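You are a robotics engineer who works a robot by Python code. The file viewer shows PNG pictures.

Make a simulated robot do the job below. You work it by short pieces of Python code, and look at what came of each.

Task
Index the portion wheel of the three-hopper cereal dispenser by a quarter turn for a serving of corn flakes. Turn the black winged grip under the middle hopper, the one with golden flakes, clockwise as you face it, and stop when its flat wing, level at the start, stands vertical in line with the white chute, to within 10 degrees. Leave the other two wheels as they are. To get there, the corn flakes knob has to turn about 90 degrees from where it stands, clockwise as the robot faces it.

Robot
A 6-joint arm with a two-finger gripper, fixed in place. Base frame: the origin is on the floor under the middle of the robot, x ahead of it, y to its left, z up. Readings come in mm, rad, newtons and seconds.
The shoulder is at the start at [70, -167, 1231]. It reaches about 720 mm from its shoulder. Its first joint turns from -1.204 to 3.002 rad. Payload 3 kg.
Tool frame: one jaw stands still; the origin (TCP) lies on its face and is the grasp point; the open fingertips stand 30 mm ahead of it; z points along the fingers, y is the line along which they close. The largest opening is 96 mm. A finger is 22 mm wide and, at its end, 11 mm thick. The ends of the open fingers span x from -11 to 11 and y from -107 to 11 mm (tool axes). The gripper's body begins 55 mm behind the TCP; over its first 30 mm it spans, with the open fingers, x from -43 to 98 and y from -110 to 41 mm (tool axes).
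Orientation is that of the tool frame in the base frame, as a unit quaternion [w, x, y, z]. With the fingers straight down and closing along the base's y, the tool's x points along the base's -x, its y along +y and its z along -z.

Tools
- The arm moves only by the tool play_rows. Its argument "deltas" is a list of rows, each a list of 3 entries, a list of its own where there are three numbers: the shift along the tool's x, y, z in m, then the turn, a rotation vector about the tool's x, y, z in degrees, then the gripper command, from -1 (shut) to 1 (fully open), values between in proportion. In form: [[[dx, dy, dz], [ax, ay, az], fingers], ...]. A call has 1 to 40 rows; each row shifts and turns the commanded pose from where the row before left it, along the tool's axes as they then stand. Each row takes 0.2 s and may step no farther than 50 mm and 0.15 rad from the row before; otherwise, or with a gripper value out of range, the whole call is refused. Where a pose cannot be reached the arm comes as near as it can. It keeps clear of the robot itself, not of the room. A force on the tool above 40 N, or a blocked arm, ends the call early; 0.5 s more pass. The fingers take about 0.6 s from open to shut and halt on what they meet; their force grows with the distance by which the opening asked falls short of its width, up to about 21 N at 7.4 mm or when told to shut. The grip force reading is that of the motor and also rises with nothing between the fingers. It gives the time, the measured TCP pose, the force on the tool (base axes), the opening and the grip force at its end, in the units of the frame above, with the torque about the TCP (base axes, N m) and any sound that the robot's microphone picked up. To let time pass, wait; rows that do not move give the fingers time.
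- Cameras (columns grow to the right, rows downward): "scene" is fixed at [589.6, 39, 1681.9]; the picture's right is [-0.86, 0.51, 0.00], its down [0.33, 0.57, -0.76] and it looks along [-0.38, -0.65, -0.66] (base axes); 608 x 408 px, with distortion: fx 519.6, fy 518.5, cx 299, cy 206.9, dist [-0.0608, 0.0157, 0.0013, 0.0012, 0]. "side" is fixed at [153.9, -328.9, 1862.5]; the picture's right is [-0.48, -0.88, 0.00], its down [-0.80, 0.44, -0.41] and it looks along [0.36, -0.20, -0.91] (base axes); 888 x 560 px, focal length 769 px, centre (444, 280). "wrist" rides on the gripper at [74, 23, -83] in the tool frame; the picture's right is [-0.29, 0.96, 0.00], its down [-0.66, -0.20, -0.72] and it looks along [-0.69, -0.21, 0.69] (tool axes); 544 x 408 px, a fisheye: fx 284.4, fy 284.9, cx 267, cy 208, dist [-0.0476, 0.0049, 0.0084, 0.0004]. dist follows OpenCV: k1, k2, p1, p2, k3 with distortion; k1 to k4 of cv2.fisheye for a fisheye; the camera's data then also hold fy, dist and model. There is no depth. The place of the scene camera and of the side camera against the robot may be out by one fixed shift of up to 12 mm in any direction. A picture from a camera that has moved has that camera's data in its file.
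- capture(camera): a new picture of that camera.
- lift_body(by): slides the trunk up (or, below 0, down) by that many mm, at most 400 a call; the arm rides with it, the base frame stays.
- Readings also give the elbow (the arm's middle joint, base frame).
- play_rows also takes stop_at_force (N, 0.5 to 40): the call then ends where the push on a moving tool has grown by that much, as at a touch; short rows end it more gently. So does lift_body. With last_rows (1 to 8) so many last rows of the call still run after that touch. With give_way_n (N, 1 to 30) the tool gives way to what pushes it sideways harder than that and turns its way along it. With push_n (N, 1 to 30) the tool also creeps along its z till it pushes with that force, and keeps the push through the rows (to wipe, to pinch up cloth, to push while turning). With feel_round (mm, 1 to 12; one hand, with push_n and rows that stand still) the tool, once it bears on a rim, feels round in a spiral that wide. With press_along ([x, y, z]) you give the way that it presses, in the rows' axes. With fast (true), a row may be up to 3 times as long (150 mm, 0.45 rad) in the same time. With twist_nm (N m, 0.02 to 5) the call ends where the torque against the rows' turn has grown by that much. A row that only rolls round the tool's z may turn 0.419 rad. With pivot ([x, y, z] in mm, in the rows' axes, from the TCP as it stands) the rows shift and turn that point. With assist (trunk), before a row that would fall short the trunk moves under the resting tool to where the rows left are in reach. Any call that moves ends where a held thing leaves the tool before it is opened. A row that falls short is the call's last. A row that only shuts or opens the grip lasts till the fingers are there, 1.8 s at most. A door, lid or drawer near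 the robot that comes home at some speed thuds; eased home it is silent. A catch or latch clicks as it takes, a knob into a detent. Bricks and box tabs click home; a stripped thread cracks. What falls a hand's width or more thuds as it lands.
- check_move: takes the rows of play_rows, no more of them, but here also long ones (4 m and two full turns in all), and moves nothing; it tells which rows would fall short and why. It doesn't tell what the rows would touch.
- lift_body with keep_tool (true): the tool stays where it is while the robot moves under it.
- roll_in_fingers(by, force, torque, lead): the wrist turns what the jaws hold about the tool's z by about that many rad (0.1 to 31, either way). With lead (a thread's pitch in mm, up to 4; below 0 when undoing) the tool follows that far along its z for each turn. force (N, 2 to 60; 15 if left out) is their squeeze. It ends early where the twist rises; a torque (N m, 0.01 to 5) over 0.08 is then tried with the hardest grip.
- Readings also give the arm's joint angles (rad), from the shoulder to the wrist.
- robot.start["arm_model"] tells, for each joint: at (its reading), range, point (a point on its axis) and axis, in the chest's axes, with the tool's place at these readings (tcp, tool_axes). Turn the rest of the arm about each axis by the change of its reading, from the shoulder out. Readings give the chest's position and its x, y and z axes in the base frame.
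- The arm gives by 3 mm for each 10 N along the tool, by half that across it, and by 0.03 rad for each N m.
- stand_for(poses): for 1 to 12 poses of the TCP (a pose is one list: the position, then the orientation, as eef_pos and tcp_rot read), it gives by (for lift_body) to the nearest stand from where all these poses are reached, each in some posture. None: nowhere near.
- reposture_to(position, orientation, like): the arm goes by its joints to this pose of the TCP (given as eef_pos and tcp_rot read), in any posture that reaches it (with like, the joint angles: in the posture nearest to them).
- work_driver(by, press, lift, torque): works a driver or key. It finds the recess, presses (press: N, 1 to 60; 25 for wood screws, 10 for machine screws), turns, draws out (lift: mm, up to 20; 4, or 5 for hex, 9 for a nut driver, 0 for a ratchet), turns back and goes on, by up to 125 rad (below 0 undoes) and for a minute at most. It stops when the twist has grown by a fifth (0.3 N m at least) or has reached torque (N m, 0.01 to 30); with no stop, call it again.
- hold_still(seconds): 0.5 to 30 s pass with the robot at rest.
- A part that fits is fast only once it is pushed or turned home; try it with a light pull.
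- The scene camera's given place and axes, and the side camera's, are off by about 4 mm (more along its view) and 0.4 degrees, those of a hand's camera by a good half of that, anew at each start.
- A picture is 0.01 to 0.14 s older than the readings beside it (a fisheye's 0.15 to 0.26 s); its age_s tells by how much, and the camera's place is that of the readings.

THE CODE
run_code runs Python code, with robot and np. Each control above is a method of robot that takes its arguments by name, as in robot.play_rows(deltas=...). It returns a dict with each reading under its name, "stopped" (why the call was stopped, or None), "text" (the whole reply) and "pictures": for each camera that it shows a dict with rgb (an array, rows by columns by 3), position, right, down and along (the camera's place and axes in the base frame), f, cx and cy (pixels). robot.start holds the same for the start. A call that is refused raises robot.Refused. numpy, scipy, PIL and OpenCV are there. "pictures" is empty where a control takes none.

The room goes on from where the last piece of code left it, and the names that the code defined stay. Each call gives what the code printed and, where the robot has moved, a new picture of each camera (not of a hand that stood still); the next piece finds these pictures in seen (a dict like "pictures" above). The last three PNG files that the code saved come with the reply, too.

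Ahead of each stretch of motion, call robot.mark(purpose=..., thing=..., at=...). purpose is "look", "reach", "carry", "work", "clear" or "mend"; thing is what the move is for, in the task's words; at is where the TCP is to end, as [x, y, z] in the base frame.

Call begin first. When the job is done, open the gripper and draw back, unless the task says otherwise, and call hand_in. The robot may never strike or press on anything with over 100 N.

Request:
begin()

```text
The code runs in /workdir/runs/start0.
clock: 0.0
eef_pos: [171.1, -242.1, 1263.7]
tcp_rot: [0.0, 0.0, 1.0, 0.0]
ft_force: [0.5, -0.2, 0.8]
ft_torque: [-0.02, -0.02, -0.02]
gripper_width: 96.0
finger_force: 0.2
joint angles: [0.813, 2.0, 0.0, 2.203, -0.757, 2.002, -2.508]
elbow: [12.7, -406.0, 1328.2]
trunk travel left (down, up): [-809.0, 131.0]
chest position: [-0.7, -3.3, 1231.6]
chest axes: [[1.0, -0.0004, 0.0005], [0.0004, 1.0, 0.0024], [-0.0005, -0.0024, 1.0]]
at 0 s; pictures: scene, wrist, side
```

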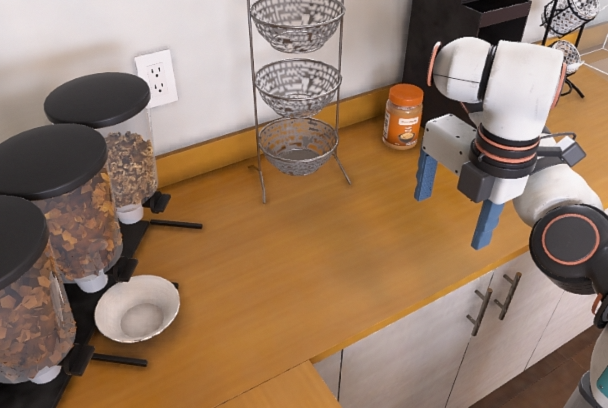

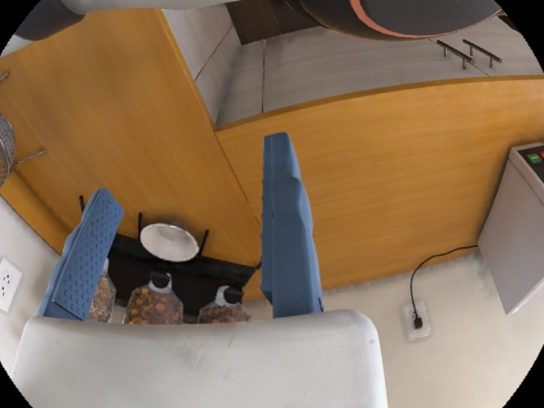

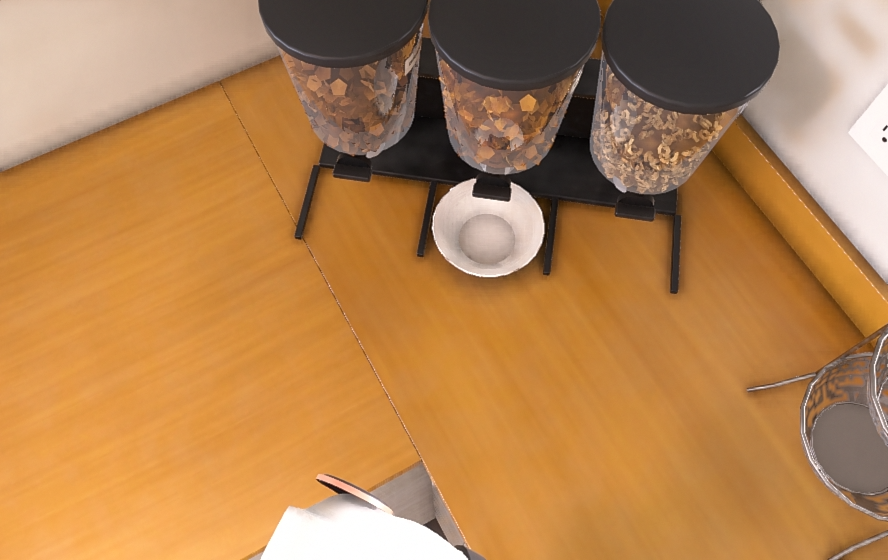

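```python
import numpy as np, cv2
from PIL import Image
st=robot.start
print(st.keys())
print(st['arm_model'])
P=st['pictures']
for k,v in P.items():
    print(k,{a:b for a,b in v.items() if a!='rgb'})
def crop(p,box,s,name):
    im=Image.fromarray(p['rgb']).crop(box); im=im.resize((im.width*s,im.height*s),Image.BICUBIC); im.save(name)
crop(P['side'],(420,130,570,290),6,'a.png')
crop(P['scene'],(50,170,220,390),5,'b.png')
crop(P['wrist'],(70,200,270,330),5,'c.png')
```

```text
dict_keys(['stopped', 'text', 'clock', 'eef_pos', 'tcp_rot', 'ft_force', 'ft_torque', 'gripper_width', 'finger_force', 'joint angles', 'elbow', 'trunk travel left (down, up)', 'chest position', 'chest axes', 'pictures', 'arm_model'])
{'at': [0.81385, 2.00032, 0.0, 2.2033, -0.75835, 2.00154, -2.50891], 'range': [[-1.15192, 2.96706], [-0.40143, 2.56563], [0.0, 0.0], [0.03491, 2.51327], [-2.86234, 2.86234], [-2.00713, 2.00713], [-3.00197, 3.00197]], 'point': [[70.6, -99.7, 0.2], [70.6, -164.0, 0.3], [46.8, -235.6, 23.0], [10.1, -402.5, 96.0], [75.9, -377.6, 149.0], [172.6, -235.9, 222.8], [172.6, -236.1, 167.8]], 'axis': [[0.0, -1.0, 0.0024], [-0.687, -0.0017, -0.7266], [0.0, 0.0, 0.0], [-0.6606, 0.418, 0.6236], [0.733, 0.5384, 0.4156], [-0.5911, 0.8066, -0.0025], [-0.0002, -0.0033, -1.0]], 'slides': [False, False, False, False, False, False, False], 'tcp': [172.5, -236.6, 32.8], 'tool_axes': [[-1.0, 0.0004, 0.0002], [0.0004, 1.0, -0.0033], [-0.0002, -0.0033, -1.0]]}
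scene {'position': array([ 589.6,   39. , 1681.9]), 'right': array([-0.8627,  0.5057,  0.    ]), 'down': array([ 0.3316,  0.5657, -0.755 ]), 'along': array([-0.3818, -0.6513, -0.6558]), 'f': 519.6, 'cx': 299.0, 'cy': 206.9, 'fy': 518.5, 'dist': array([-0.0608,  0.0157,  0.0013,  0.0012,  0.    ]), 'model': 'radial', 'age_s': 0.045}
wrist {'position': array([  96.7, -220.1, 1346.5]), 'right': array([0.2945, 0.9556, 0.0027]), 'down': array([ 0.6591, -0.2052,  0.7236]), 'along': array([ 0.692 , -0.2114, -0.6903]), 'f': 284.4, 'cx': 267.0, 'cy': 208.0, 'fy': 284.9, 'dist': array([-0.0476,  0.0049,  0.0084,  0.0004]), 'model': 'fisheye', 'age_s': 0.233}
side {'position': array([ 153.9, -328.9, 1862.5]), 'right': array([-0.4819, -0.8762,  0.    ]), 'down': array([-0.8005,  0.4402, -0.4067]), 'along': array([ 0.3564, -0.196 , -0.9136]), 'f': 769.3, 'cx': 444.0, 'cy': 280.0, 'age_s': 0.046}
at 0 s; pictures: a.png, b.png, c.png
```

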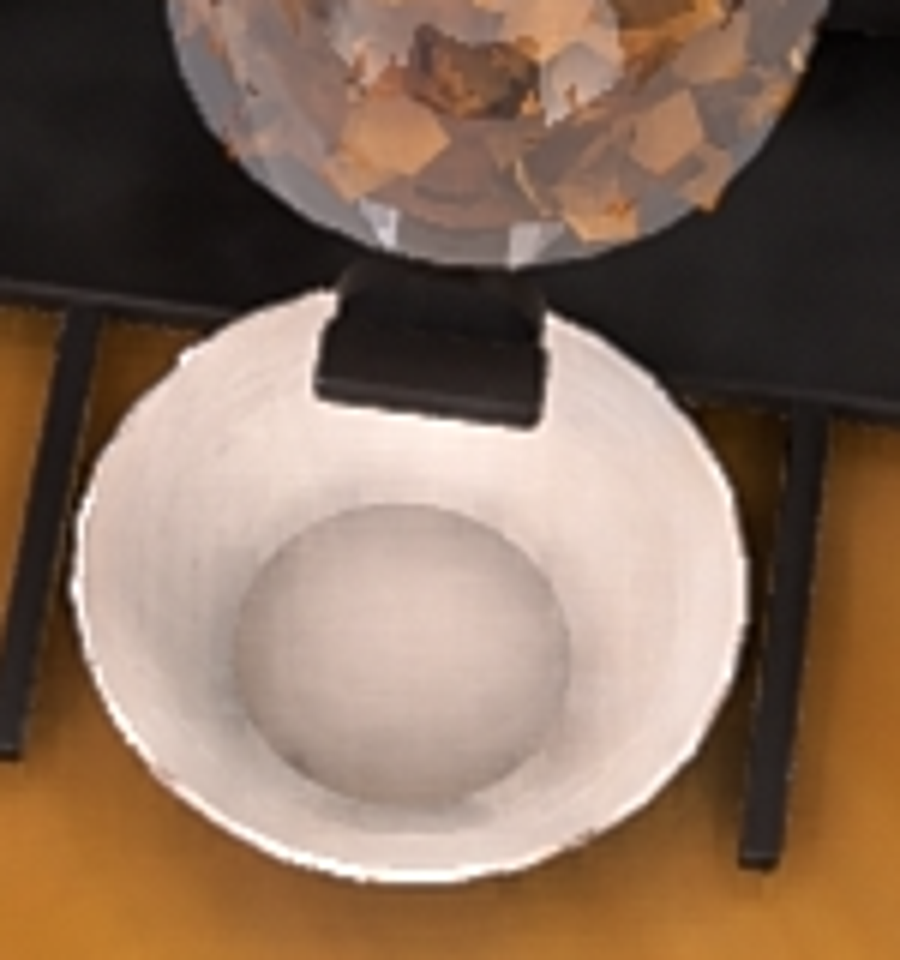

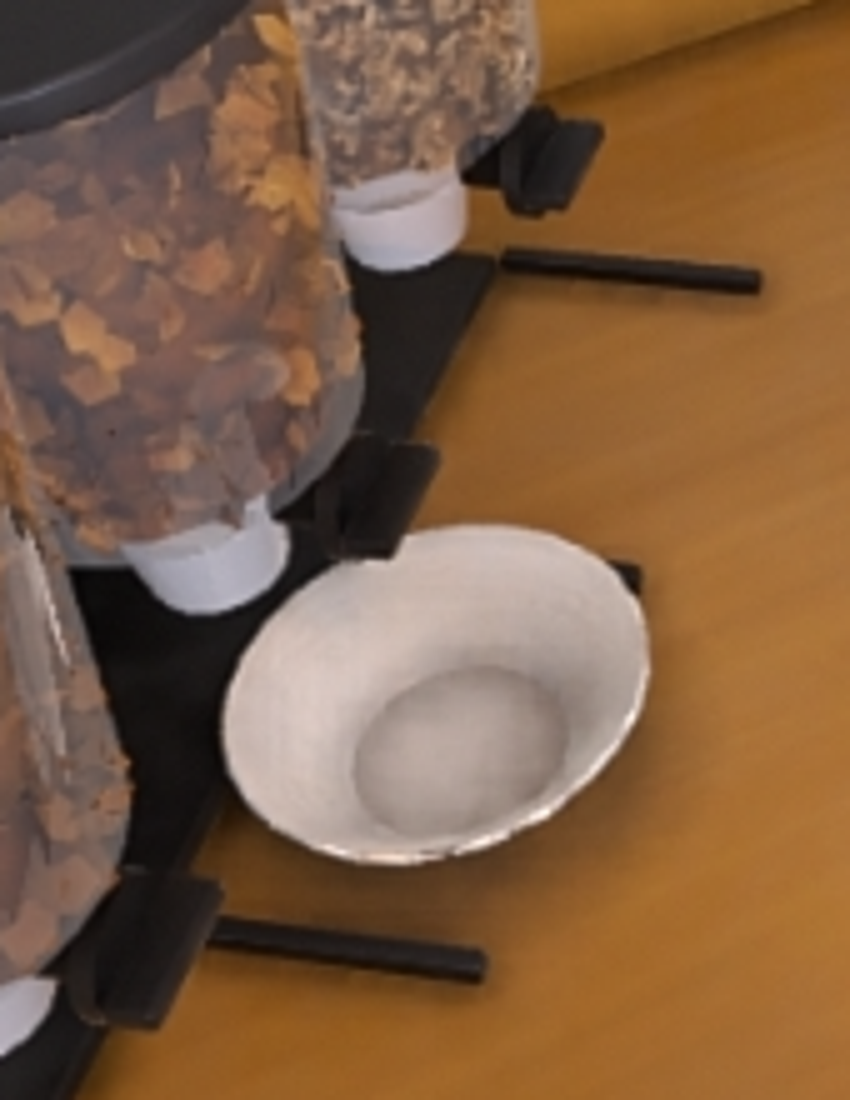

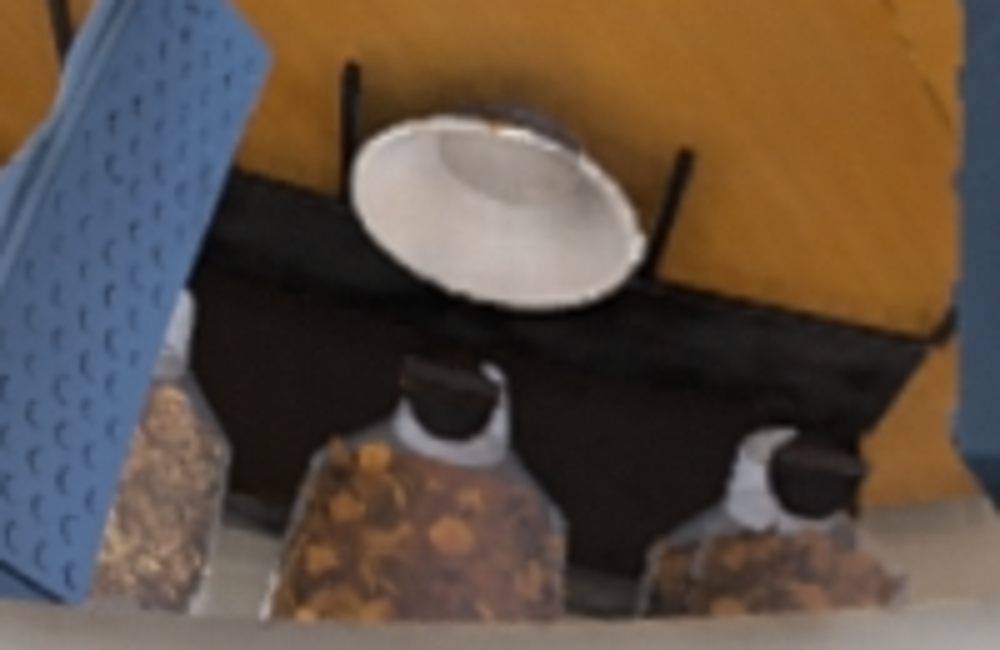

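```python
def cropg(p,box,s,name,g=0.5):
    a=(255*(p['rgb']/255.)**g).astype(np.uint8)
    im=Image.fromarray(a).crop(box); im=im.resize((im.width*s,im.height*s),Image.BICUBIC); im.save(name)
def avg(cam,n=6):
    L=[robot.capture(camera=cam) for i in range(n)]
    ps=[l['pictures'][cam] for l in L]
    p=dict(ps[0]); p['rgb']=np.mean([q['rgb'] for q in ps],0)
    return p
A={c:avg(c) for c in ['side','scene','wrist']}
cropg(A['side'],(320,135,680,235),4,'a.png')
cropg(A['scene'],(95,240,155,300),14,'b.png')
cropg(A['side'],(460,160,530,215),14,'c.png')
```

```text
at 0 s; pictures: a.png, b.png, c.png
```

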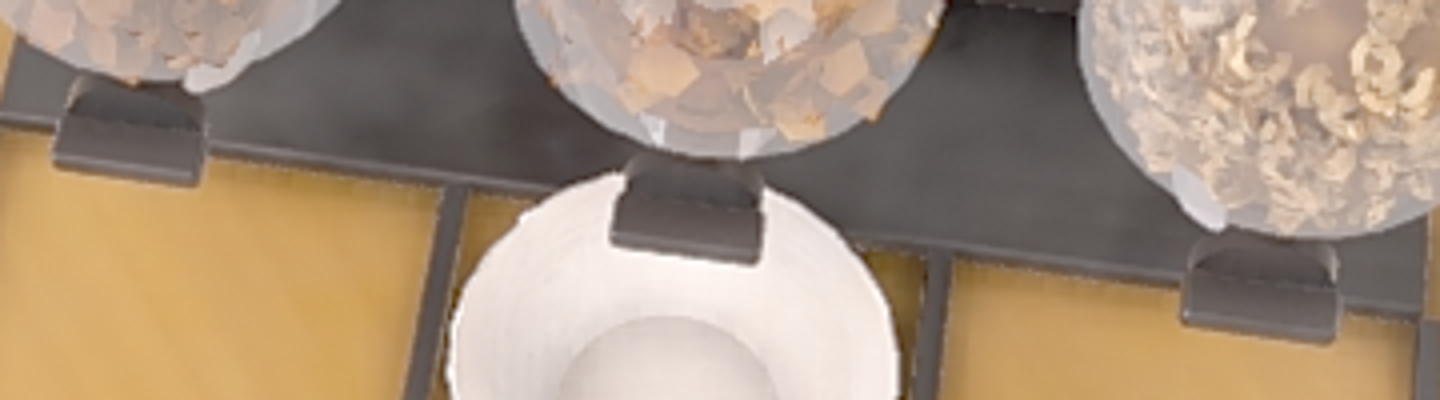

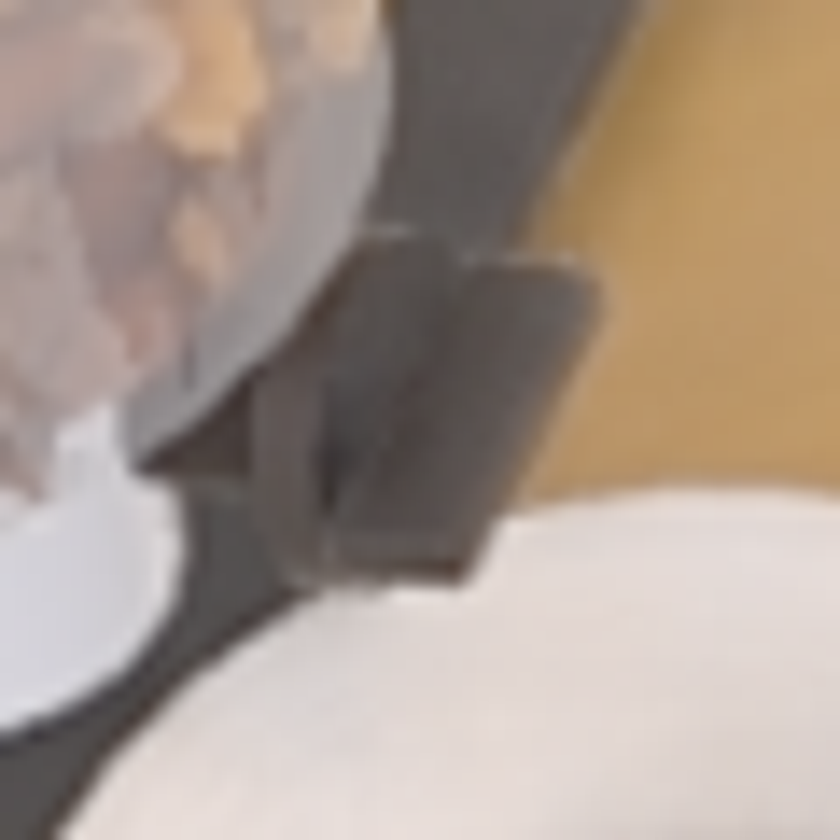

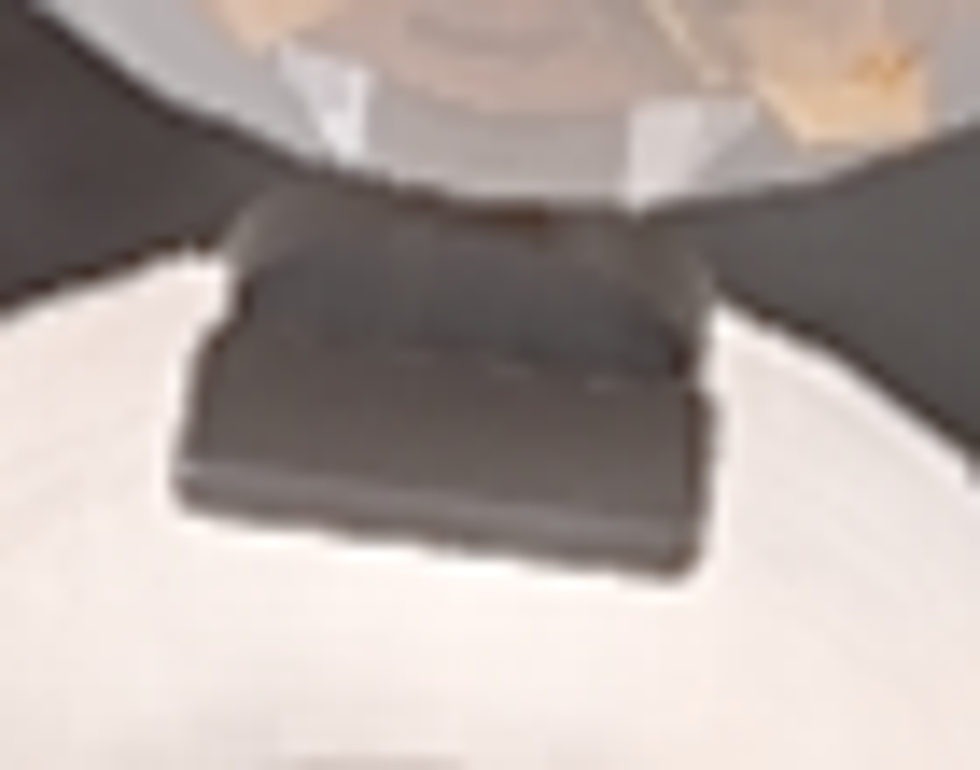

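```python
def K(p): return np.array([[p['f'],0,p['cx']],[0,p.get('fy',p['f']),p['cy']],[0,0,1.]])
def ray(p,uv):
    pt=np.array([[uv]],float)
    m=p.get('model')
    if m=='fisheye': x=cv2.fisheye.undistortPoints(pt,K(p),np.array(p['dist'],float))[0,0]
    elif m: x=cv2.undistortPoints(pt,K(p),np.array(p['dist'],float))[0,0]
    else: x=[(uv[0]-p['cx'])/p['f'],(uv[1]-p['cy'])/p['f']]
    d=x[0]*np.array(p['right'])+x[1]*np.array(p['down'])+np.array(p['along'])
    return np.array(p['position'],float),d/np.linalg.norm(d)
def proj(p,X):
    X=np.atleast_2d(X).astype(float)
    R=np.array([p['right'],p['down'],p['along']]);c=(X-p['position'])@R.T
    m=p.get('model')
    if m=='fisheye': return cv2.fisheye.projectPoints(c[None],np.zeros(3),np.zeros(3),K(p),np.array(p['dist'],float))[0][0]
    return cv2.projectPoints(c,np.zeros(3),np.zeros(3),K(p),np.array(p.get('dist',np.zeros(5)),float))[0][:,0]
def tri(*obs):
    M=np.zeros((3,3));b=np.zeros(3);rs=[ray(p,uv) for p,uv in obs]
    for o,d in rs:
        Q=np.eye(3)-np.outer(d,d);M+=Q;b+=Q@o
    X=np.linalg.solve(M,b)
    return X,[round(float(np.linalg.norm(np.cross(X-o,d))),1) for o,d in rs]
def onz(p,uv,z):
    o,d=ray(p,uv);return o+d*(z-o[2])/d[2]
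def px(x0,y0,s,u,v): return (x0+u/s-.5,y0+v/s-.5)
np.set_printoptions(precision=3,suppress=True)
S,C,W=A['side'],A['scene'],A['wrist']
# wing top front corners
L=tri((S,px(460,160,14,178,465)),(C,px(95,240,14,478,545)))
R=tri((S,px(460,160,14,703,535)),(C,px(95,240,14,598,272)))
print(L,R,np.linalg.norm(L[0]-R[0]))
print('back',tri((S,px(460,160,14,210,330)),(C,px(95,240,14,335,535))),tri((S,px(460,160,14,715,392)),(C,px(95,240,14,470,265))))
# feet
print('foot R',tri((S,(674,291)),(C,(201.5,226))))
print('foot 3',tri((S,(546,273)),(C,(177.5,285)),(W,px(70,200,5,351,65))))
print('foot 2',tri((S,(420.5,255)),(C,(146.5,363)),(W,px(70,200,5,686,152))))
print('knob R',tri((S,px(320,135,4,1335,330)),(C,px(50,170,5,603,124))),tri((S,px(320,135,4,1183,313)),(C,px(50,170,5,567,201))))
print('knob L',tri((S,px(320,135,4,200,173)),(C,px(50,170,5,222,885))),tri((S,px(320,135,4,53,155)),(C,px(50,170,5,162,1015))))
print(proj(W,[L[0],R[0]]))
cropg(W,(135,255,190,305),16,'c.png')
```

```text
(array([ 551.61 , -585.436, 1047.189]), [6.7, 6.7]) (array([ 525.509, -623.387, 1044.225]), [6.0, 6.0]) 46.15522966015438
back (array([ 564.755, -596.624, 1044.414]), [5.2, 5.2]) (array([ 538.283, -632.478, 1043.493]), [5.4, 5.4])
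foot R (array([ 357.764, -793.569,  904.679]), [7.1, 7.1])
foot 3 (array([ 462.769, -658.823,  904.806]), [6.7, 6.4, 3.1])
foot 2 (array([ 571.388, -521.065,  903.656]), [5.7, 6.7, 1.9])
knob R (array([ 418.351, -759.976, 1044.985]), [6.9, 6.9]) (array([ 445.506, -723.565, 1044.6  ]), [6.7, 6.7])
knob L (array([ 634.131, -486.621, 1042.092]), [6.3, 6.3]) (array([ 659.349, -448.986, 1046.147]), [6.3, 6.3])
[[171.319 278.224]
 [152.288 272.84 ]]
at 0 s; pictures: c.png
```

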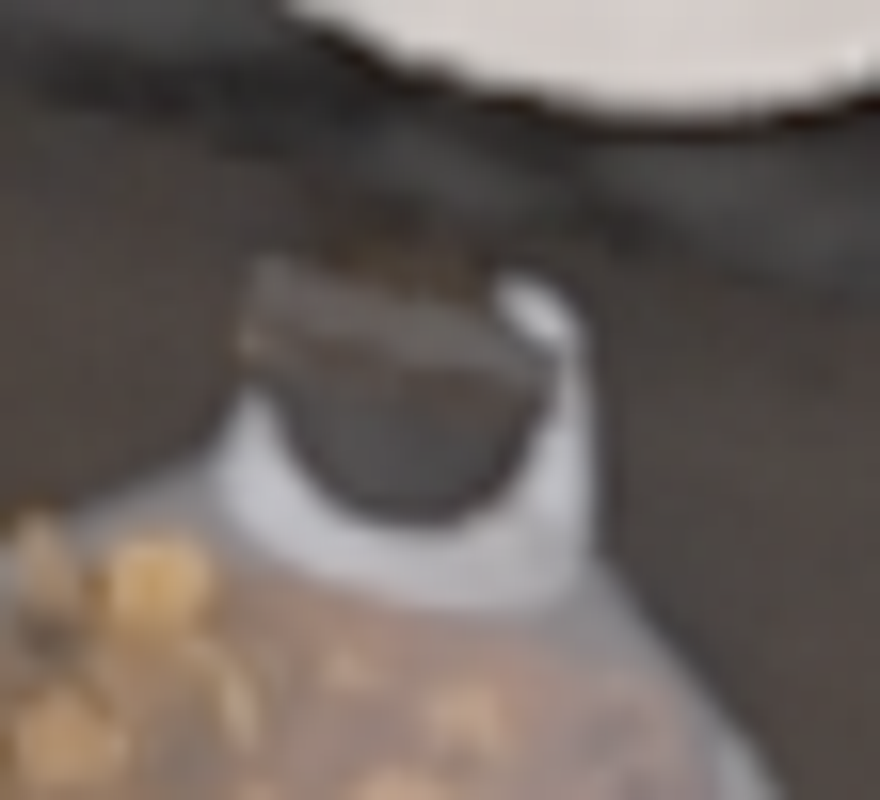

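```python
from scipy.spatial.transform import Rotation as Rot, Slerp
from scipy.optimize import least_squares
def fitcirc(obs,x0):
    def res(x):
        t=np.linspace(0,2*np.pi,1440);X=np.c_[x[0]+x[3]*np.cos(t),x[1]+x[3]*np.sin(t),x[2]+0*t]
        r=[]
        for p,uv in obs:
            q=onz(p,uv,x[2]); r.append(np.hypot(*(q[:2]-x[:2]))-x[3])
        return r
    s=least_squares(res,x0);return s.x,np.round(s.fun,1)
bowl=fitcirc([(S,px(420,130,6,*a)) for a in [(75,590),(748,600),(410,882),(185,355),(660,385),(160,785),(650,790)]]+[(C,px(50,170,5,*a)) for a in [(222,730),(650,670),(400,865),(480,524),(290,595),(600,560),(570,805),(270,820)]]+[(W,px(70,200,5,*a)) for a in [(352,190),(645,245),(450,116),(530,310)]],[540,-600,950,70])
print('bowl',bowl)
lid=fitcirc([(S,a) for a in [(430,15),(440,50),(470,76),(515,85),(560,73),(590,45),(600,10)]]+[(C,a) for a in [(106,145),(85,126),(55,124),(20,133),(90,172),(55,190),(20,194)]],[600,-650,1290,70])
print('lid',lid)
for p,a,b in [(S,px(320,135,4,1335,330),px(320,135,4,53,155)),(C,px(50,170,5,603,124),px(50,170,5,162,1015))]:
    d=onz(p,b,1045)-onz(p,a,1045);print(d,np.degrees(np.arctan2(-d[0],d[1])))
d=onz(W,px(70,200,5,686,152),904)-onz(W,px(70,200,5,351,65),904);print(d,np.degrees(np.arctan2(-d[0],d[1])))
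d=onz(W,px(70,200,5,930,345),904)-onz(W,px(70,200,5,235,170),904);print(d,np.degrees(np.arctan2(-d[0],d[1])))
h=np.radians(-37.8); n=np.array([np.cos(h),np.sin(h),0]); up=np.array([0,0,1.]); left=np.cross(up,n)
F=np.array([538.5,-604.4,1040])
for nm,c in (('bowl',bowl[0]),('lid',lid[0])): print(nm,(c[:3]-F)@n,(c[:3]-F)@left,c[2]-F[2],c[3])
am=st['arm_model'];q0=np.array(am['at']);rng=np.array(am['range'])
def fk(q,chest=np.array(st['chest position']),cax=np.array(st['chest axes'])):
    Rm=np.eye(3);t=np.zeros(3);pts=[]
    for i in range(7):
        a=np.array(am['axis'][i]);p=np.array(am['point'][i])
        pts.append(Rm@p+t)
        if np.linalg.norm(a)==0: continue
        r=Rot.from_rotvec(a/np.linalg.norm(a)*(q[i]-q0[i])).as_matrix()
        t=t+Rm@(p-r@p);Rm=Rm@r
    return chest+cax.T@(Rm@np.array(am['tcp'])+t),cax.T@Rm@np.array(am['tool_axes']).T,[chest+cax.T@p for p in pts]
idx=[0,1,3,4,5,6]
def ik(p,Rm,qs,dz=0):
    ch=np.array(st['chest position'])+[0,0,dz]
    def res(x):
        q=np.zeros(7);q[idx]=x;a,b,_=fk(q,ch);return np.r_[a-p,200*Rot.from_matrix(b@Rm.T).as_rotvec()]
    s=least_squares(res,np.clip(qs[idx],rng[idx,0]+1e-4,rng[idx,1]-1e-4),bounds=(rng[idx,0],rng[idx,1]));q=np.zeros(7);q[idx]=s.x;return q,np.linalg.norm(s.fun)
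def Rroll(deg): # 0: x up, y right
    return np.c_[up,-left,n]@Rot.from_rotvec([0,0,np.radians(deg)]).as_matrix()
rs=np.random.default_rng(0)
for deg in (-90,0,90,180):
    sol=[]
    for k in range(20):
        q,e=ik(F-16*n,Rroll(deg),rs.uniform(rng[:,0],rng[:,1]))
        if e<1 and not any(np.allclose(q,s,atol=.02) for s in sol): sol.append(q)
    print(deg,[(s,fk(s)[2][3]) for s in sol])
```

```text
bowl (array([ 549.769, -611.874,  944.882,   76.361]), array([-3. ,  1.2, -6.7,  3.2,  5.4, -5. , -4.8, -5.3,  4.6,  4.5, -4.2,
       -6.7, -0.2,  7.8, -2.7,  4.8, -2.7,  3.1,  6.7]))
lid (array([ 604.7  , -656.028, 1262.981,   85.002]), array([-1.2, -2.4, -2.4, -4.5, -6.1, -3.8,  4.2,  5. ,  2.7,  1.2, -2.1,
        5.5,  4.7, -1. ]))
[242.182 312.481   0.   ] -37.77668196643453
[240.159 307.829   0.   ] -37.960278274775085
[109.431 139.299   0.   ] -38.15267036354957
[264.823 328.861   0.   ] -38.843580270418265
bowl 13.485143572690868 1.0007789455335536 -95.11806781674863 76.36099218317216
lid 83.95189022226431 -0.21988643854188164 222.9813540002997 85.00205735131343
-90 [(array([ 0.256,  0.884,  0.   ,  0.88 , -1.676, -0.237, -2.155]), array([ 138.513, -370.339, 1077.382])), (array([ 0.213,  1.015,  0.   ,  1.25 ,  2.645,  0.39 , -0.101]), array([ 126.   , -390.383, 1101.974]))]
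0 [(array([0.214, 1.015, 0.   , 1.25 , 2.644, 0.389, 1.47 ]), array([ 126.033, -390.328, 1101.893])), (array([ 0.256,  0.884,  0.   ,  0.879, -1.678, -0.237, -0.583]), array([ 138.544, -370.315, 1077.366]))]
90 [(array([ 0.256,  0.883,  0.   ,  0.88 , -1.677, -0.238,  0.986]), array([ 138.594, -370.253, 1077.305]))]
180 [(array([ 0.214,  1.015,  0.   ,  1.25 ,  2.645,  0.39 , -1.673]), array([ 126.041, -390.349, 1101.934])), (array([ 0.256,  0.883,  0.   ,  0.88 , -1.675, -0.238,  2.556]), array([ 138.562, -370.276, 1077.321]))]
at 0 s; pictures: none, as the robot has not moved
```

```python
for dz in (120,60,0,-60,-120,-200,-300):
  for back in (16,100):
    sol=[]
    for k in range(16):
        q,e=ik(F-back*n,Rroll(135),rs.uniform(rng[:,0],rng[:,1]),dz)
        if e<1 and not any(np.allclose(q,s,atol=.02) for s in sol): sol.append(q)
    for s in sorted(sol,key=lambda s:s[4]): print(dz,back,s,(fk(s)[2][3]+[0,0,dz]).round())
def quat(Rm):
    x=Rot.from_matrix(Rm).as_quat();return [float(x[3]),*map(float,x[:3])]
print(robot.stand_for(poses=[[*map(float,F-b*n),*quat(Rroll(d))] for b,d in [(100,90),(16,90),(16,180),(100,180)]])['text'])
```

```text
120 16 [ 0.603  0.548  0.     0.43   0.77   0.428 -1.043] [ 220. -304. 1183.]
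120 100 [-0.047  0.756  0.     0.937 -1.881 -0.517  2.029] [  88. -348. 1159.]
120 100 [-0.11   0.808  0.     1.404  2.042  0.577 -1.937] [  77. -357. 1168.]
60 16 [ 0.358  0.819  0.     0.656 -2.315 -0.297  2.328] [ 158. -359. 1133.]
60 16 [ 0.278  0.835  0.     1.089  2.194  0.313 -2.176] [ 145. -362. 1130.]
60 100 [-0.186  0.88   0.     1.206 -1.419 -0.534  1.678] [  66. -370. 1122.]
60 100 [-0.235  1.071  0.     1.613  2.384  0.724 -2.03 ] [  67. -398. 1163.]
0 16 [ 0.256  0.883  0.     0.88  -1.676 -0.238  1.771] [ 139. -370. 1077.]
0 16 [ 0.214  1.015  0.     1.25   2.645  0.39  -2.458] [ 126. -390. 1102.]
0 100 [-0.336  1.089  0.     1.437 -1.017 -0.651  1.475] [  56. -400. 1108.]
0 100 [-1.019  1.787  0.     1.498 -0.638 -1.084  2.043] [ 132. -424. 1238.]
0 100 [-0.392  1.436  0.     1.757  2.638  0.911 -1.894] [  82. -428. 1188.]
-60 16 [ 0.229  0.911  0.     1.094 -0.929 -0.296  1.035] [ 133. -375. 1021.]
-60 16 [-1.041  2.004  0.     1.164 -0.532 -0.795  2.232] [ 179. -406. 1203.]
-120 16 [ 0.261  0.975  0.     1.284 -0.432 -0.431  0.559] [ 134. -385.  976.]
-200 16 [-0.385  1.785  0.     1.349 -0.319 -0.535  1.472] [ 116. -424. 1073.]
-200 16 [ 0.428  1.032  0.     1.412 -0.057 -0.61   0.157] [ 151. -393.  920.]
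-300 16 [-0.235  2.21   0.     1.176 -2.443  0.346 -2.381] [ 133. -378. 1078.]
-300 16 [-0.213  1.913  0.     1.361  0.105 -0.479  1.089] [ 115. -415. 1012.]
-300 16 [ 0.891  0.911  0.     1.372  0.146 -0.853 -0.359] [ 212. -375.  852.]
by: 0.0
at 0 s; pictures: scene, wrist, side
```

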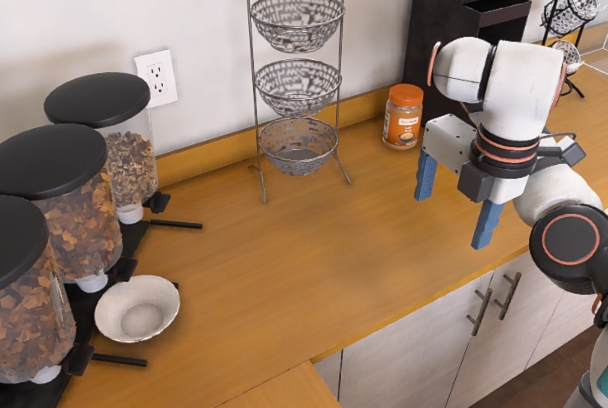

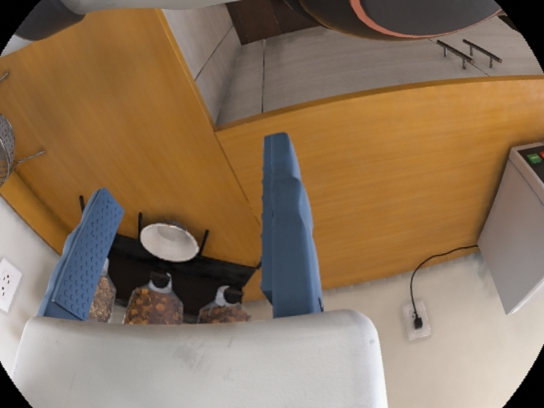

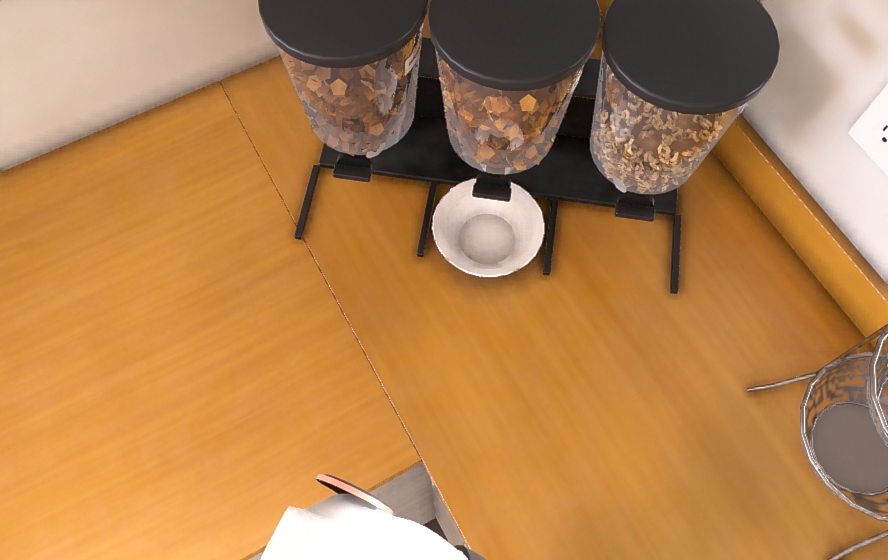

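```python
def Rof(r): 
    w,x,y,z=r['tcp_rot'];return Rot.from_quat([x,y,z,w]).as_matrix()
def rows_from(poses,p,Rm):
    rows=[]
    for p1,R1,g in poses:
        rows.append([[float(v) for v in Rm.T@(p1-p)/1000],[float(v) for v in np.degrees(Rot.from_matrix(Rm.T@R1).as_rotvec())],float(g)]);p,Rm=p1,R1
    return rows
def line(p0,R0,p1,R1,N,g0,g1,ease=True):
    rv=Rot.from_matrix(R0.T@R1).as_rotvec();out=[]
    for i in range(1,N+1):
        t=i/N;s=(0.5*t+0.5*(3*t*t-2*t**3)) if ease else t
        out.append((p0+s*(p1-p0),R0@Rot.from_rotvec(s*rv).as_matrix(),g0+(g1-g0)*t))
    return out
p0=np.array(st['eef_pos']);R0=Rof(st)
for deg in (90,-90):
    ps=line(p0,R0,F-90*n,Rroll(deg),24,1,0)
    print(deg,np.degrees(Rot.from_matrix(R0.T@Rroll(deg)).magnitude()))
    q=q0.copy()
    for i,(p,Rm,g) in enumerate(ps):
        q,e=ik(p,Rm,q)
        if i%2: print(' ',i,q,round(e,1))
    ps+= [(F-16*n,Rroll(deg),0),(F-16*n,Rroll(deg+90),0),(F-100*n,Rroll(deg+90),0)]
    print(robot.check_move(deltas=rows_from(ps,p0,R0))['text'])
    q1,e=ik(F-90*n,Rroll(deg),np.array([-.3,1.05,0,1.4,-1.05,-.6,.7 if deg>0 else -2.4]));print('joint way',q1,e)
    for t in np.linspace(0,1,9):
        a,b,pts=fk(q0+t*(q1-q0));print('  ',a.round(),b[:,2].round(2),pts[3].round(),pts[5].round())
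```

```text
90 101.15982509893074
  1 [ 0.787  1.973  0.     2.207 -0.886  2.007 -2.577] 3.7
  3 [ 0.75   1.93   0.     2.218 -1.058  2.007 -2.657] 7.1
  5 [ 0.699  1.869  0.     2.235 -1.271  2.007 -2.743] 12.5
  7 [ 0.626  1.791  0.     2.251 -1.525  2.007 -2.835] 20.4
  9 [ 0.525  1.705  0.     2.261 -1.814  1.995 -2.934] 30.7
  11 [ 0.285  1.807  0.     2.25  -2.025  1.769 -2.921] 40.0
  13 [ 0.028  1.893  0.     2.212 -2.272  1.565 -2.823] 44.4
  15 [-0.212  1.931  0.     2.14  -2.56   1.417 -2.694] 42.6
  17 [-0.404  1.914  0.     2.038 -2.862  1.302 -2.581] 34.4
  19 [-0.651  2.153  0.     1.874 -2.862  1.173 -2.331] 35.4
  21 [-0.997  2.403  0.     1.67  -2.862  1.22  -2.01 ] 44.6
  23 [-1.152  2.472  0.     1.515 -2.862  1.216 -1.928] 50.1
would fall short: row 3, 4, 5, 6, 7, 8, 9, 10, 11, 12, 13, 14, 15, 16, 17, 18, 19, 20, 21, 22, 23, 24, 25, 26, 27 (row 3: joint 5 at its end (1 is at the shoulder); short by 16.0 mm and 0.052 rad; another posture of the arm reaches the last pose; with assist the robot looks for a place from which the rows are in reach)
joint way [-0.26   1.044  0.     1.381 -1.053 -0.59   0.666] 2.7872730361604546e-13
   [ 172. -240. 1264.] [ 0. -0. -1.] [   9. -406. 1327.] [ 172. -240. 1454.]
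   [ 250. -211. 1267.] [ 0.18  0.3  -0.93] [  41. -417. 1311.] [ 215. -269. 1444.]
   [ 329. -196. 1277.] [ 0.37  0.54 -0.76] [  67. -425. 1288.] [ 258. -299. 1421.]
   [ 406. -207. 1285.] [ 0.57  0.64 -0.52] [  88. -429. 1260.] [ 298. -329. 1384.]
   [ 476. -247. 1279.] [ 0.76  0.58 -0.29] [ 100. -430. 1227.] [ 331. -357. 1333.]
   [ 527. -313. 1248.] [ 0.92  0.37 -0.11] [ 103. -426. 1192.] [ 352. -383. 1270.]
   [ 548. -394. 1192.] [ 1.    0.06 -0.02] [  98. -419. 1157.] [ 359. -405. 1197.]
   [ 529. -478. 1118.] [ 0.96 -0.29 -0.  ] [  84. -408. 1125.] [ 348. -422. 1119.]
   [ 467. -549. 1040.] [ 0.79 -0.61  0.  ] [  62. -394. 1097.] [ 317. -433. 1040.]
-90 143.7508645727926
  1 [ 0.83   1.883  0.     2.188 -0.869  2.007 -2.396] 14.2
  3 [ 0.832  1.775  0.     2.158 -1.012  2.007 -2.288] 33.5
  5 [ 0.816  1.676  0.     2.106 -1.187  2.007 -2.197] 57.5
  7 [ 0.79   1.577  0.     2.031 -1.391  2.007 -2.123] 84.0
  9 [ 0.679  1.569  0.     1.95  -1.564  1.872 -2.049] 110.2
  11 [ 0.485  1.619  0.     1.904 -1.721  1.604 -1.865] 129.8
  13 [-0.181  2.158  0.     2.39  -2.534  1.217 -0.336] 134.7
  15 [-0.368  2.003  0.     2.188 -2.862  1.183 -0.096] 116.5
  17 [-0.35   1.877  0.     1.946 -2.862  0.974 -0.09 ] 93.7
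  19 [-0.31   1.756  0.     1.76  -2.862  0.797 -0.09 ] 76.1
  21 [-0.211  1.588  0.     1.603 -2.862  0.648 -0.18 ] 68.6
  23 [-0.083  1.411  0.     1.452 -2.862  0.517 -0.321] 68.6
would fall short: row 1, 2, 3, 4, 5, 6, 7, 8, 9, 10, 11, 12, 13, 14, 15, 16, 17, 18, 19, 20, 21, 22, 23, 24, 25, 26, 27 (row 1: joint 5 at its end (1 is at the shoulder); short by 9.0 mm and 0.052 rad; another posture of the arm reaches the last pose; with assist the robot looks for a place from which the rows are in reach)
joint way [-0.261  1.045  0.     1.381 -1.052 -0.59  -2.474] 1.7256571827598256e-13
   [ 172. -240. 1264.] [ 0. -0. -1.] [   9. -406. 1327.] [ 172. -240. 1454.]
   [ 250. -211. 1267.] [ 0.18  0.3  -0.93] [  41. -417. 1311.] [ 215. -269. 1444.]
   [ 329. -196. 1277.] [ 0.37  0.54 -0.76] [  67. -425. 1288.] [ 258. -299. 1421.]
   [ 406. -207. 1285.] [ 0.57  0.64 -0.52] [  87. -429. 1260.] [ 298. -329. 1384.]
   [ 476. -247. 1278.] [ 0.76  0.58 -0.29] [ 100. -430. 1227.] [ 331. -357. 1333.]
   [ 527. -313. 1248.] [ 0.92  0.37 -0.11] [ 103. -426. 1192.] [ 352. -383. 1270.]
   [ 548. -394. 1192.] [ 1.    0.06 -0.02] [  98. -419. 1157.] [ 359. -405. 1197.]
   [ 529. -478. 1118.] [ 0.96 -0.29 -0.  ] [  84. -409. 1125.] [ 348. -422. 1119.]
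   [ 467. -549. 1040.] [ 0.79 -0.61  0.  ] [  62. -394. 1097.] [ 317. -433. 1040.]
at 0 s; pictures: scene, wrist, side
```

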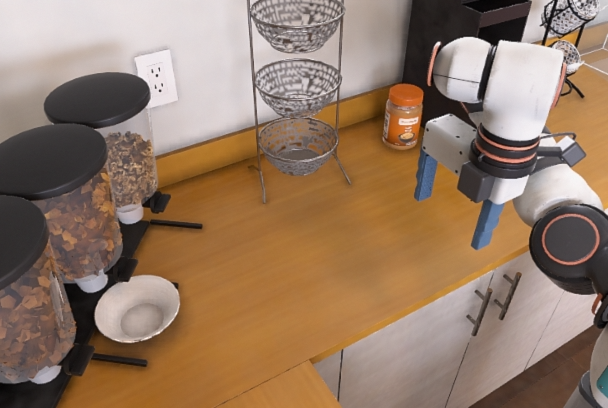

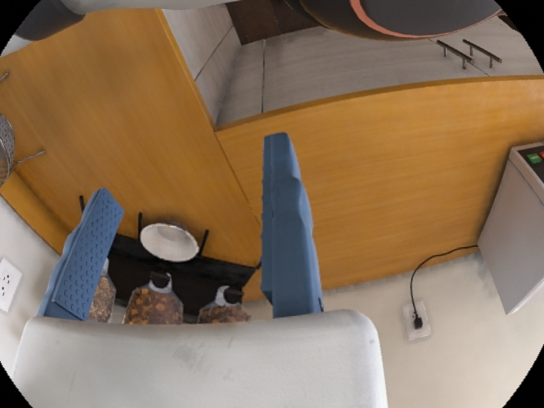

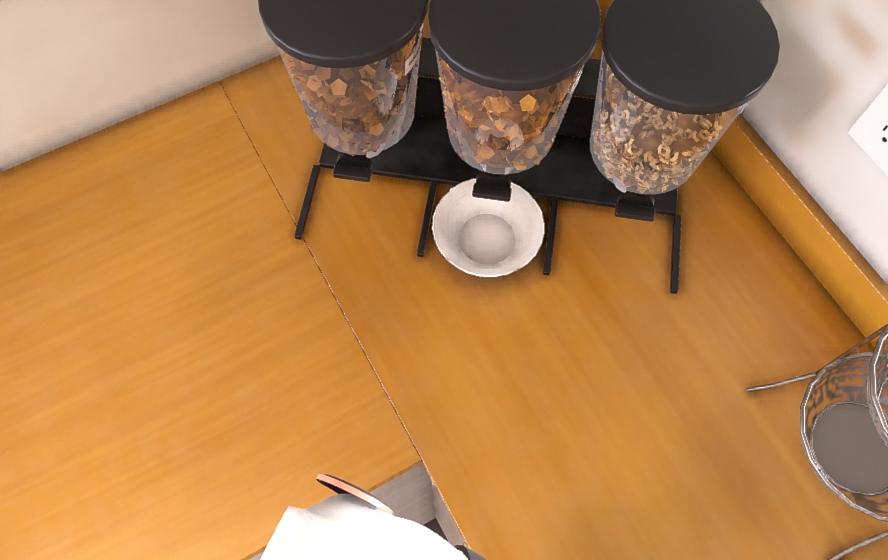

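```python
def J(q):
    a,b,_=fk(q);M=[]
    for i in idx:
        d=q.copy();d[i]+=1e-5;a2,b2,_=fk(d);M.append(np.r_[(a2-a)/300,Rot.from_matrix(b2@b.T).as_rotvec()]/1e-5)
    return np.array(M).T
print('start det',np.linalg.det(J(q0)))
hand=np.array([[x,y,z] for x in(-11,11) for y in(-107,11) for z in(30,)]+[[x,y,-55] for x in(-43,98) for y in(-110,41)])
def evalq(qa,qb):
    pa,pb=fk(qa)[0],fk(qb)[0];u=(pb-pa)/np.linalg.norm(pb-pa);dev=0;near=-1e9;low=1e9
    for t in np.linspace(0,1,30):
        a,b,_=fk(qa+t*(qb-qa));dev=max(dev,np.linalg.norm(np.cross(a-pa,u)));H=a+hand@b.T;near=max(near,((H-F)@n).max());low=min(low,H[:,2].min())
    return round(dev),round(near),round(low)
for back in (16,40,70,100,130):
    for du,dl in ((0,0),(40,0),(80,0),(40,-40),(80,-40)):
        q1,e=ik(F-back*n+du*up+dl*left,Rroll(90),np.array([-.1,.95,0,1.2,-1.3,-.5,.7]))
        print(back,du,dl,q1,round(e,1),round(np.linalg.det(J(q1)),3),round(np.linalg.svd(J(q1))[1][-1],3),evalq(q0,q1))
q1,e=ik(F-90*n,Rroll(90),np.array([-.1,.95,0,1.2,-1.3,-.5,.7]))
print([round(np.linalg.det(J(q0+t*(q1-q0))),2) for t in np.linspace(0,1,21)])
```

```text
start det -0.17518238634729122
16 0 0 [ 0.256  0.883  0.     0.88  -1.677 -0.238  0.986] 0.0 -0.144 0.078 (234, 22, 999)
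16 40 0 [ 0.231  0.901  0.     1.018 -1.172 -0.261  0.492] 0.0 -0.111 0.076 (241, 17, 1039)
16 80 0 [ 0.233  0.928  0.     1.166 -0.726 -0.339  0.051] 0.0 -0.116 0.108 (252, 15, 1079)
16 40 -40 [ 0.144  1.049  0.     0.947 -1.474 -0.209  0.97 ] 0.0 -0.087 0.065 (229, 18, 1039)
16 80 -40 [ 0.115  1.087  0.     1.078 -0.962 -0.252  0.492] 0.0 -0.064 0.071 (239, 15, 1079)
40 0 0 [ 0.087  0.907  0.     1.059 -1.351 -0.338  0.744] 0.0 -0.166 0.105 (241, -1, 999)
40 40 0 [ 0.053  0.965  0.     1.202 -0.986 -0.386  0.425] 0.0 -0.137 0.121 (244, -6, 1039)
40 80 0 [ 0.03   1.048  0.     1.328 -0.702 -0.457  0.206] 0.0 -0.118 0.135 (247, -9, 1079)
40 40 -40 [-0.088  1.133  0.     1.134 -1.153 -0.361  0.82 ] 0.0 -0.101 0.112 (237, -5, 1039)
40 80 -40 [-0.225  1.308  0.     1.252 -0.872 -0.445  0.744] 0.0 -0.048 0.067 (235, -8, 1079)
70 0 0 [-0.117  0.974  0.     1.261 -1.138 -0.481  0.652] 0.0 -0.183 0.154 (246, -30, 999)
70 40 0 [-0.196  1.11   0.     1.396 -0.882 -0.561  0.528] 0.0 -0.128 0.148 (244, -36, 1039)
70 80 0 [-0.403  1.411  0.     1.499 -0.677 -0.706  0.673] 2.4 0.0 0.0 (238, -37, 1078)
70 40 -40 [-0.57   1.459  0.     1.336 -0.899 -0.686  1.054] 2.4 0.0 0.0 (238, -28, 1038)
70 80 -40 [-0.454  1.443  0.     1.361 -0.8   -0.671  0.881] 18.7 0.0 0.0 (239, -24, 1070)
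100 0 0 [-0.336  1.089  0.     1.437 -1.017 -0.65   0.69 ] 0.0 -0.164 0.172 (247, -59, 999)
100 40 0 [-0.57   1.415  0.     1.556 -0.772 -0.845  0.821] 4.5 0.0 0.0 (242, -62, 1037)
100 80 0 [-0.45   1.394  0.     1.601 -0.666 -0.862  0.638] 20.1 0.0 0.0 (244, -56, 1070)
100 40 -40 [-0.635  1.446  0.     1.426 -0.867 -0.843  1.015] 20.4 0.0 0.0 (247, -49, 1027)
100 80 -40 [-0.513  1.428  0.     1.465 -0.77  -0.844  0.838] 37.8 0.0 0.0 (248, -41, 1060)
130 0 0 [-0.679  1.362  0.     1.602 -0.871 -0.928  0.891] 0.0 -0.033 0.025 (248, -86, 999)
130 40 0 [-0.628  1.4    0.     1.654 -0.77  -0.994  0.792] 18.8 0.0 0.0 (249, -83, 1028)
130 80 0 [-0.5    1.374  0.     1.711 -0.669 -1.022  0.605] 34.9 0.0 0.0 (250, -78, 1063)
130 40 -40 [-0.704  1.433  0.     1.524 -0.851 -1.005  0.984] 35.6 0.0 0.0 (255, -68, 1016)
130 80 -40 [-0.575  1.411  0.     1.575 -0.757 -1.02   0.802] 53.9 0.0 0.0 (256, -62, 1050)
[np.float64(-0.18), np.float64(-0.19), np.float64(-0.2), np.float64(-0.2), np.float64(-0.2), np.float64(-0.18), np.float64(-0.16), np.float64(-0.14), np.float64(-0.11), np.float64(-0.08), np.float64(-0.05), np.float64(-0.02), np.float64(0.0), np.float64(0.02), np.float64(0.03), np.float64(0.02), np.float64(0.01), np.float64(-0.02), np.float64(-0.06), np.float64(-0.11), np.float64(-0.18)]
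at 0 s; pictures: none, as the robot has not moved
```

```python
from scipy.special import comb
import time
AX=np.array(am['axis'],float);PT=np.array(am['point'],float);CH=np.array(st['chest position']);CA=np.array(st['chest axes'])
def fkv(Q):
    N=len(Q);Rm=np.tile(np.eye(3),(N,1,1));t=np.zeros((N,3));ax=[];pt=[]
    for i in idx:
        a=AX[i]/np.linalg.norm(AX[i]);ax.append(Rm@a);pt.append(Rm@PT[i]+t)
        r=Rot.from_rotvec(np.outer(Q[:,i]-q0[i],a)).as_matrix()
        t=t+np.einsum('nij,nj->ni',Rm,PT[i]-r@PT[i]);Rm=Rm@r
    p=Rm@np.array(am['tcp'])+t
    Jm=np.stack([np.c_[np.cross(a,p-o)/300,a] for a,o in zip(ax,pt)],2)
    return CH+p@CA,CA.T@Rm@np.array(am['tool_axes']).T,Jm
h=np.radians(-38.0); n=np.array([np.cos(h),np.sin(h),0]); left=np.cross(up,n)
stand=F-80*n-12*up
q1,e=ik(stand,Rroll(90),np.array([-.1,.95,0,1.2,-1.3,-.5,.7]))
D=5
def bez(x,T):
    Cp=np.zeros((D+1,7));Cp[0]=q0;Cp[-1]=q1;Cp[1:-1][:,idx]=x.reshape(D-1,6)
    B=np.stack([comb(D,k)*T**k*(1-T)**(D-k) for k in range(D+1)],1);return B@Cp
T=np.linspace(0,1,31)
def res(x):
    Q=bez(x,T);p,Rm,Jm=fkv(Q)
    sv=np.linalg.svd(Jm,compute_uv=False)[:,-1]*-np.sign(np.linalg.det(Jm))
    dr=Rot.from_matrix(np.transpose(Rm[:-1],(0,2,1))@Rm[1:]).as_rotvec()
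    H=p[:,None]+np.einsum('nij,kj->nki',Rm,hand)
    return np.r_[np.diff(p,axis=0).ravel()/150,dr.ravel(),0.35*np.diff(Q,axis=0).ravel(),20*np.maximum(0,0.085-sv),np.maximum(0,((H-F)@n).max(1)+49)/20,np.maximum(0,985-H[:,:,2].min(1))/20,10*np.maximum(0,Q[1:,5]-1.98)]
x0=np.array([(q0+k/D*(q1-q0))[idx] for k in range(1,D)]);x0[:,3]-=.5
t0=time.time();s=least_squares(res,x0.ravel(),max_nfev=100);print(time.time()-t0,s.cost)
Q=bez(s.x,np.linspace(0,1,401));p,Rm,Jm=fkv(Q)
dl=np.linalg.norm(np.diff(p,axis=0),axis=1);dr=Rot.from_matrix(np.transpose(Rm[:-1],(0,2,1))@Rm[1:]).magnitude()
print(dl.sum(),np.degrees(dr.sum()),np.linalg.norm(p[-1]-p[0]))
for i in range(0,401,25): print(Q[i],p[i].round(),Rm[i][:,2].round(2),Rm[i][:,0].round(2),round(np.linalg.det(Jm[i]),2),np.linalg.svd(Jm[i])[1][-1].round(3))
```

```text
3.0619781017303467 3.090636047672005
638.2923474741085 318.3643104579087 497.2136624985789
[ 0.814  2.     0.     2.203 -0.758  2.002 -2.509] [ 172. -240. 1264.] [ 0. -0. -1.] [-1.  0. -0.] -0.18 0.163
[ 0.709  1.915  0.     2.098 -0.909  1.962 -2.291] [ 217. -258. 1256.] [ 0.05  0.03 -1.  ] [-0.96  0.29 -0.03] -0.18 0.147
[ 0.623  1.899  0.     1.971 -1.012  1.98  -2.119] [ 244. -287. 1254.] [ 0.03  0.03 -1.  ] [-0.83  0.56 -0.01] -0.19 0.148
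[ 0.535  1.922  0.     1.842 -1.088  1.976 -1.964] [ 266. -317. 1253.] [ 0.02  0.01 -1.  ] [-0.62  0.78 -0.01] -0.23 0.162
[ 0.434  1.961  0.     1.726 -1.153  1.906 -1.805] [ 293. -346. 1248.] [ 0.04 -0.03 -1.  ] [-0.37  0.93 -0.04] -0.28 0.18
[ 0.319  1.996  0.     1.63  -1.216  1.749 -1.629] [ 331. -376. 1237.] [ 0.12 -0.08 -0.99] [-0.09  0.99 -0.09] -0.33 0.191
[ 0.194  2.011  0.     1.557 -1.28   1.51  -1.434] [ 379. -405. 1220.] [ 0.25 -0.15 -0.96] [ 0.17  0.98 -0.11] -0.36 0.191
[ 0.067  1.995  0.     1.507 -1.347  1.206 -1.219] [ 433. -430. 1199.] [ 0.43 -0.21 -0.88] [ 0.38  0.92 -0.03] -0.34 0.179
[-0.051  1.94   0.     1.477 -1.413  0.867 -0.99 ] [ 483. -446. 1175.] [ 0.62 -0.22 -0.76] [0.5  0.85 0.16] -0.25 0.157
[-0.148  1.846  0.     1.461 -1.472  0.527 -0.754] [ 518. -452. 1152.] [ 0.79 -0.18 -0.59] [0.5  0.74 0.44] -0.12 0.119
[-0.216  1.714  0.     1.453 -1.517  0.22  -0.519] [ 534. -454. 1132.] [ 0.9  -0.13 -0.4 ] [0.41 0.54 0.73] -0.03 0.061
[-0.247  1.553  0.     1.446 -1.541 -0.026 -0.293] [ 535. -457. 1116.] [ 0.97 -0.13 -0.22] [0.25 0.24 0.94] -0.0 0.004
[-0.243  1.377  0.     1.433 -1.538 -0.196 -0.08 ] [ 526. -466. 1099.] [ 0.98 -0.18 -0.07] [ 0.05 -0.12  0.99] -0.03 0.068
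[-0.209  1.203  0.     1.411 -1.501 -0.291  0.117] [ 517. -476. 1079.] [ 0.96 -0.26  0.01] [-0.13 -0.46  0.88] -0.08 0.101
[-0.163  1.055  0.     1.376 -1.427 -0.336  0.302] [ 511. -488. 1057.] [ 0.93 -0.36  0.02] [-0.29 -0.73  0.62] -0.12 0.113
[-0.132  0.964  0.     1.331 -1.315 -0.382  0.487] [ 503. -508. 1037.] [ 0.89 -0.46  0.  ] [-0.44 -0.85  0.29] -0.16 0.124
[-0.16   0.965  0.     1.28  -1.168 -0.515  0.69 ] [ 475. -555. 1028.] [ 0.79 -0.62  0.  ] [-0.62 -0.79  0.  ] -0.2 0.166
at 0 s; pictures: none, as the robot has not moved
```

```python
for j1,j2,j4 in [(-.25,1.55,1.45),(0,1.3,1.6),(0,1.0,1.5),(-.3,1.0,1.6),(-.5,1.8,1.8),(0.2,1.2,1.3),(-.3,1.3,1.8)]:
    Qs=np.array([[j1,j2,0,j4,j5,0,0] for j5 in np.arange(-2.6,.7,.3)])
    p_,R_,J_=fkv(Qs);print((j1,j2,j4),p_[4].round(),np.linalg.svd(J_,compute_uv=False)[:,-1]*-np.sign(np.linalg.det(J_)))
Fs=(onz(S,px(460,160,14,178,465),1045)+onz(S,px(460,160,14,703,535),1045))/2
Fc=(onz(C,px(95,240,14,478,545),1045)+onz(C,px(95,240,14,598,272),1045))/2
for z in (940,945,950,955):
    print(z,(onz(S,px(420,130,6,400,884),z)-Fs)@n,min((onz(C,px(50,170,5,*a),z)-Fc)@n for a in [(650,670),(640,720),(610,770),(570,808)]))
cropg(C,(400,30,608,260),4,'a.png',0.9)
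```

```text
(-0.25, 1.55, 1.45) [ 535. -456. 1117.] [ 0.013  0.011  0.008  0.004 -0.     0.004  0.007  0.011  0.013  0.014
  0.014]
(0, 1.3, 1.6) [ 548. -383. 1182.] [ 0.026  0.028  0.024  0.01  -0.014 -0.023 -0.016 -0.005  0.006  0.017
  0.026]
(0, 1.0, 1.5) [ 550. -397. 1096.] [ 0.036  0.036  0.027  0.009 -0.013 -0.032 -0.037 -0.025 -0.003  0.02
  0.035]
(-0.3, 1.0, 1.6) [ 494. -359.  984.] [ 0.038  0.04   0.03   0.01  -0.014 -0.034 -0.038 -0.025 -0.003  0.02
  0.037]
(-0.5, 1.8, 1.8) [ 493. -294. 1045.] [-0.004 -0.013 -0.02  -0.012  0.015  0.027  0.028  0.025  0.019  0.01
  0.001]
(0.2, 1.2, 1.3) [ 554. -503. 1208.] [ 0.027  0.027  0.021  0.008 -0.011 -0.025 -0.025 -0.012  0.003  0.018
  0.027]
(-0.3, 1.3, 1.8) [ 502. -297. 1071.] [ 0.028  0.031  0.028  0.012 -0.016 -0.023 -0.016 -0.005  0.006  0.017
  0.026]
940 -61.73386541160742 -60.835920791035676
945 -64.00368947665216 -62.77834820067699
950 -66.27351354169713 -64.7207756103183
955 -68.54333760674203 -66.66320301995961
at 0 s; pictures: a.png
```

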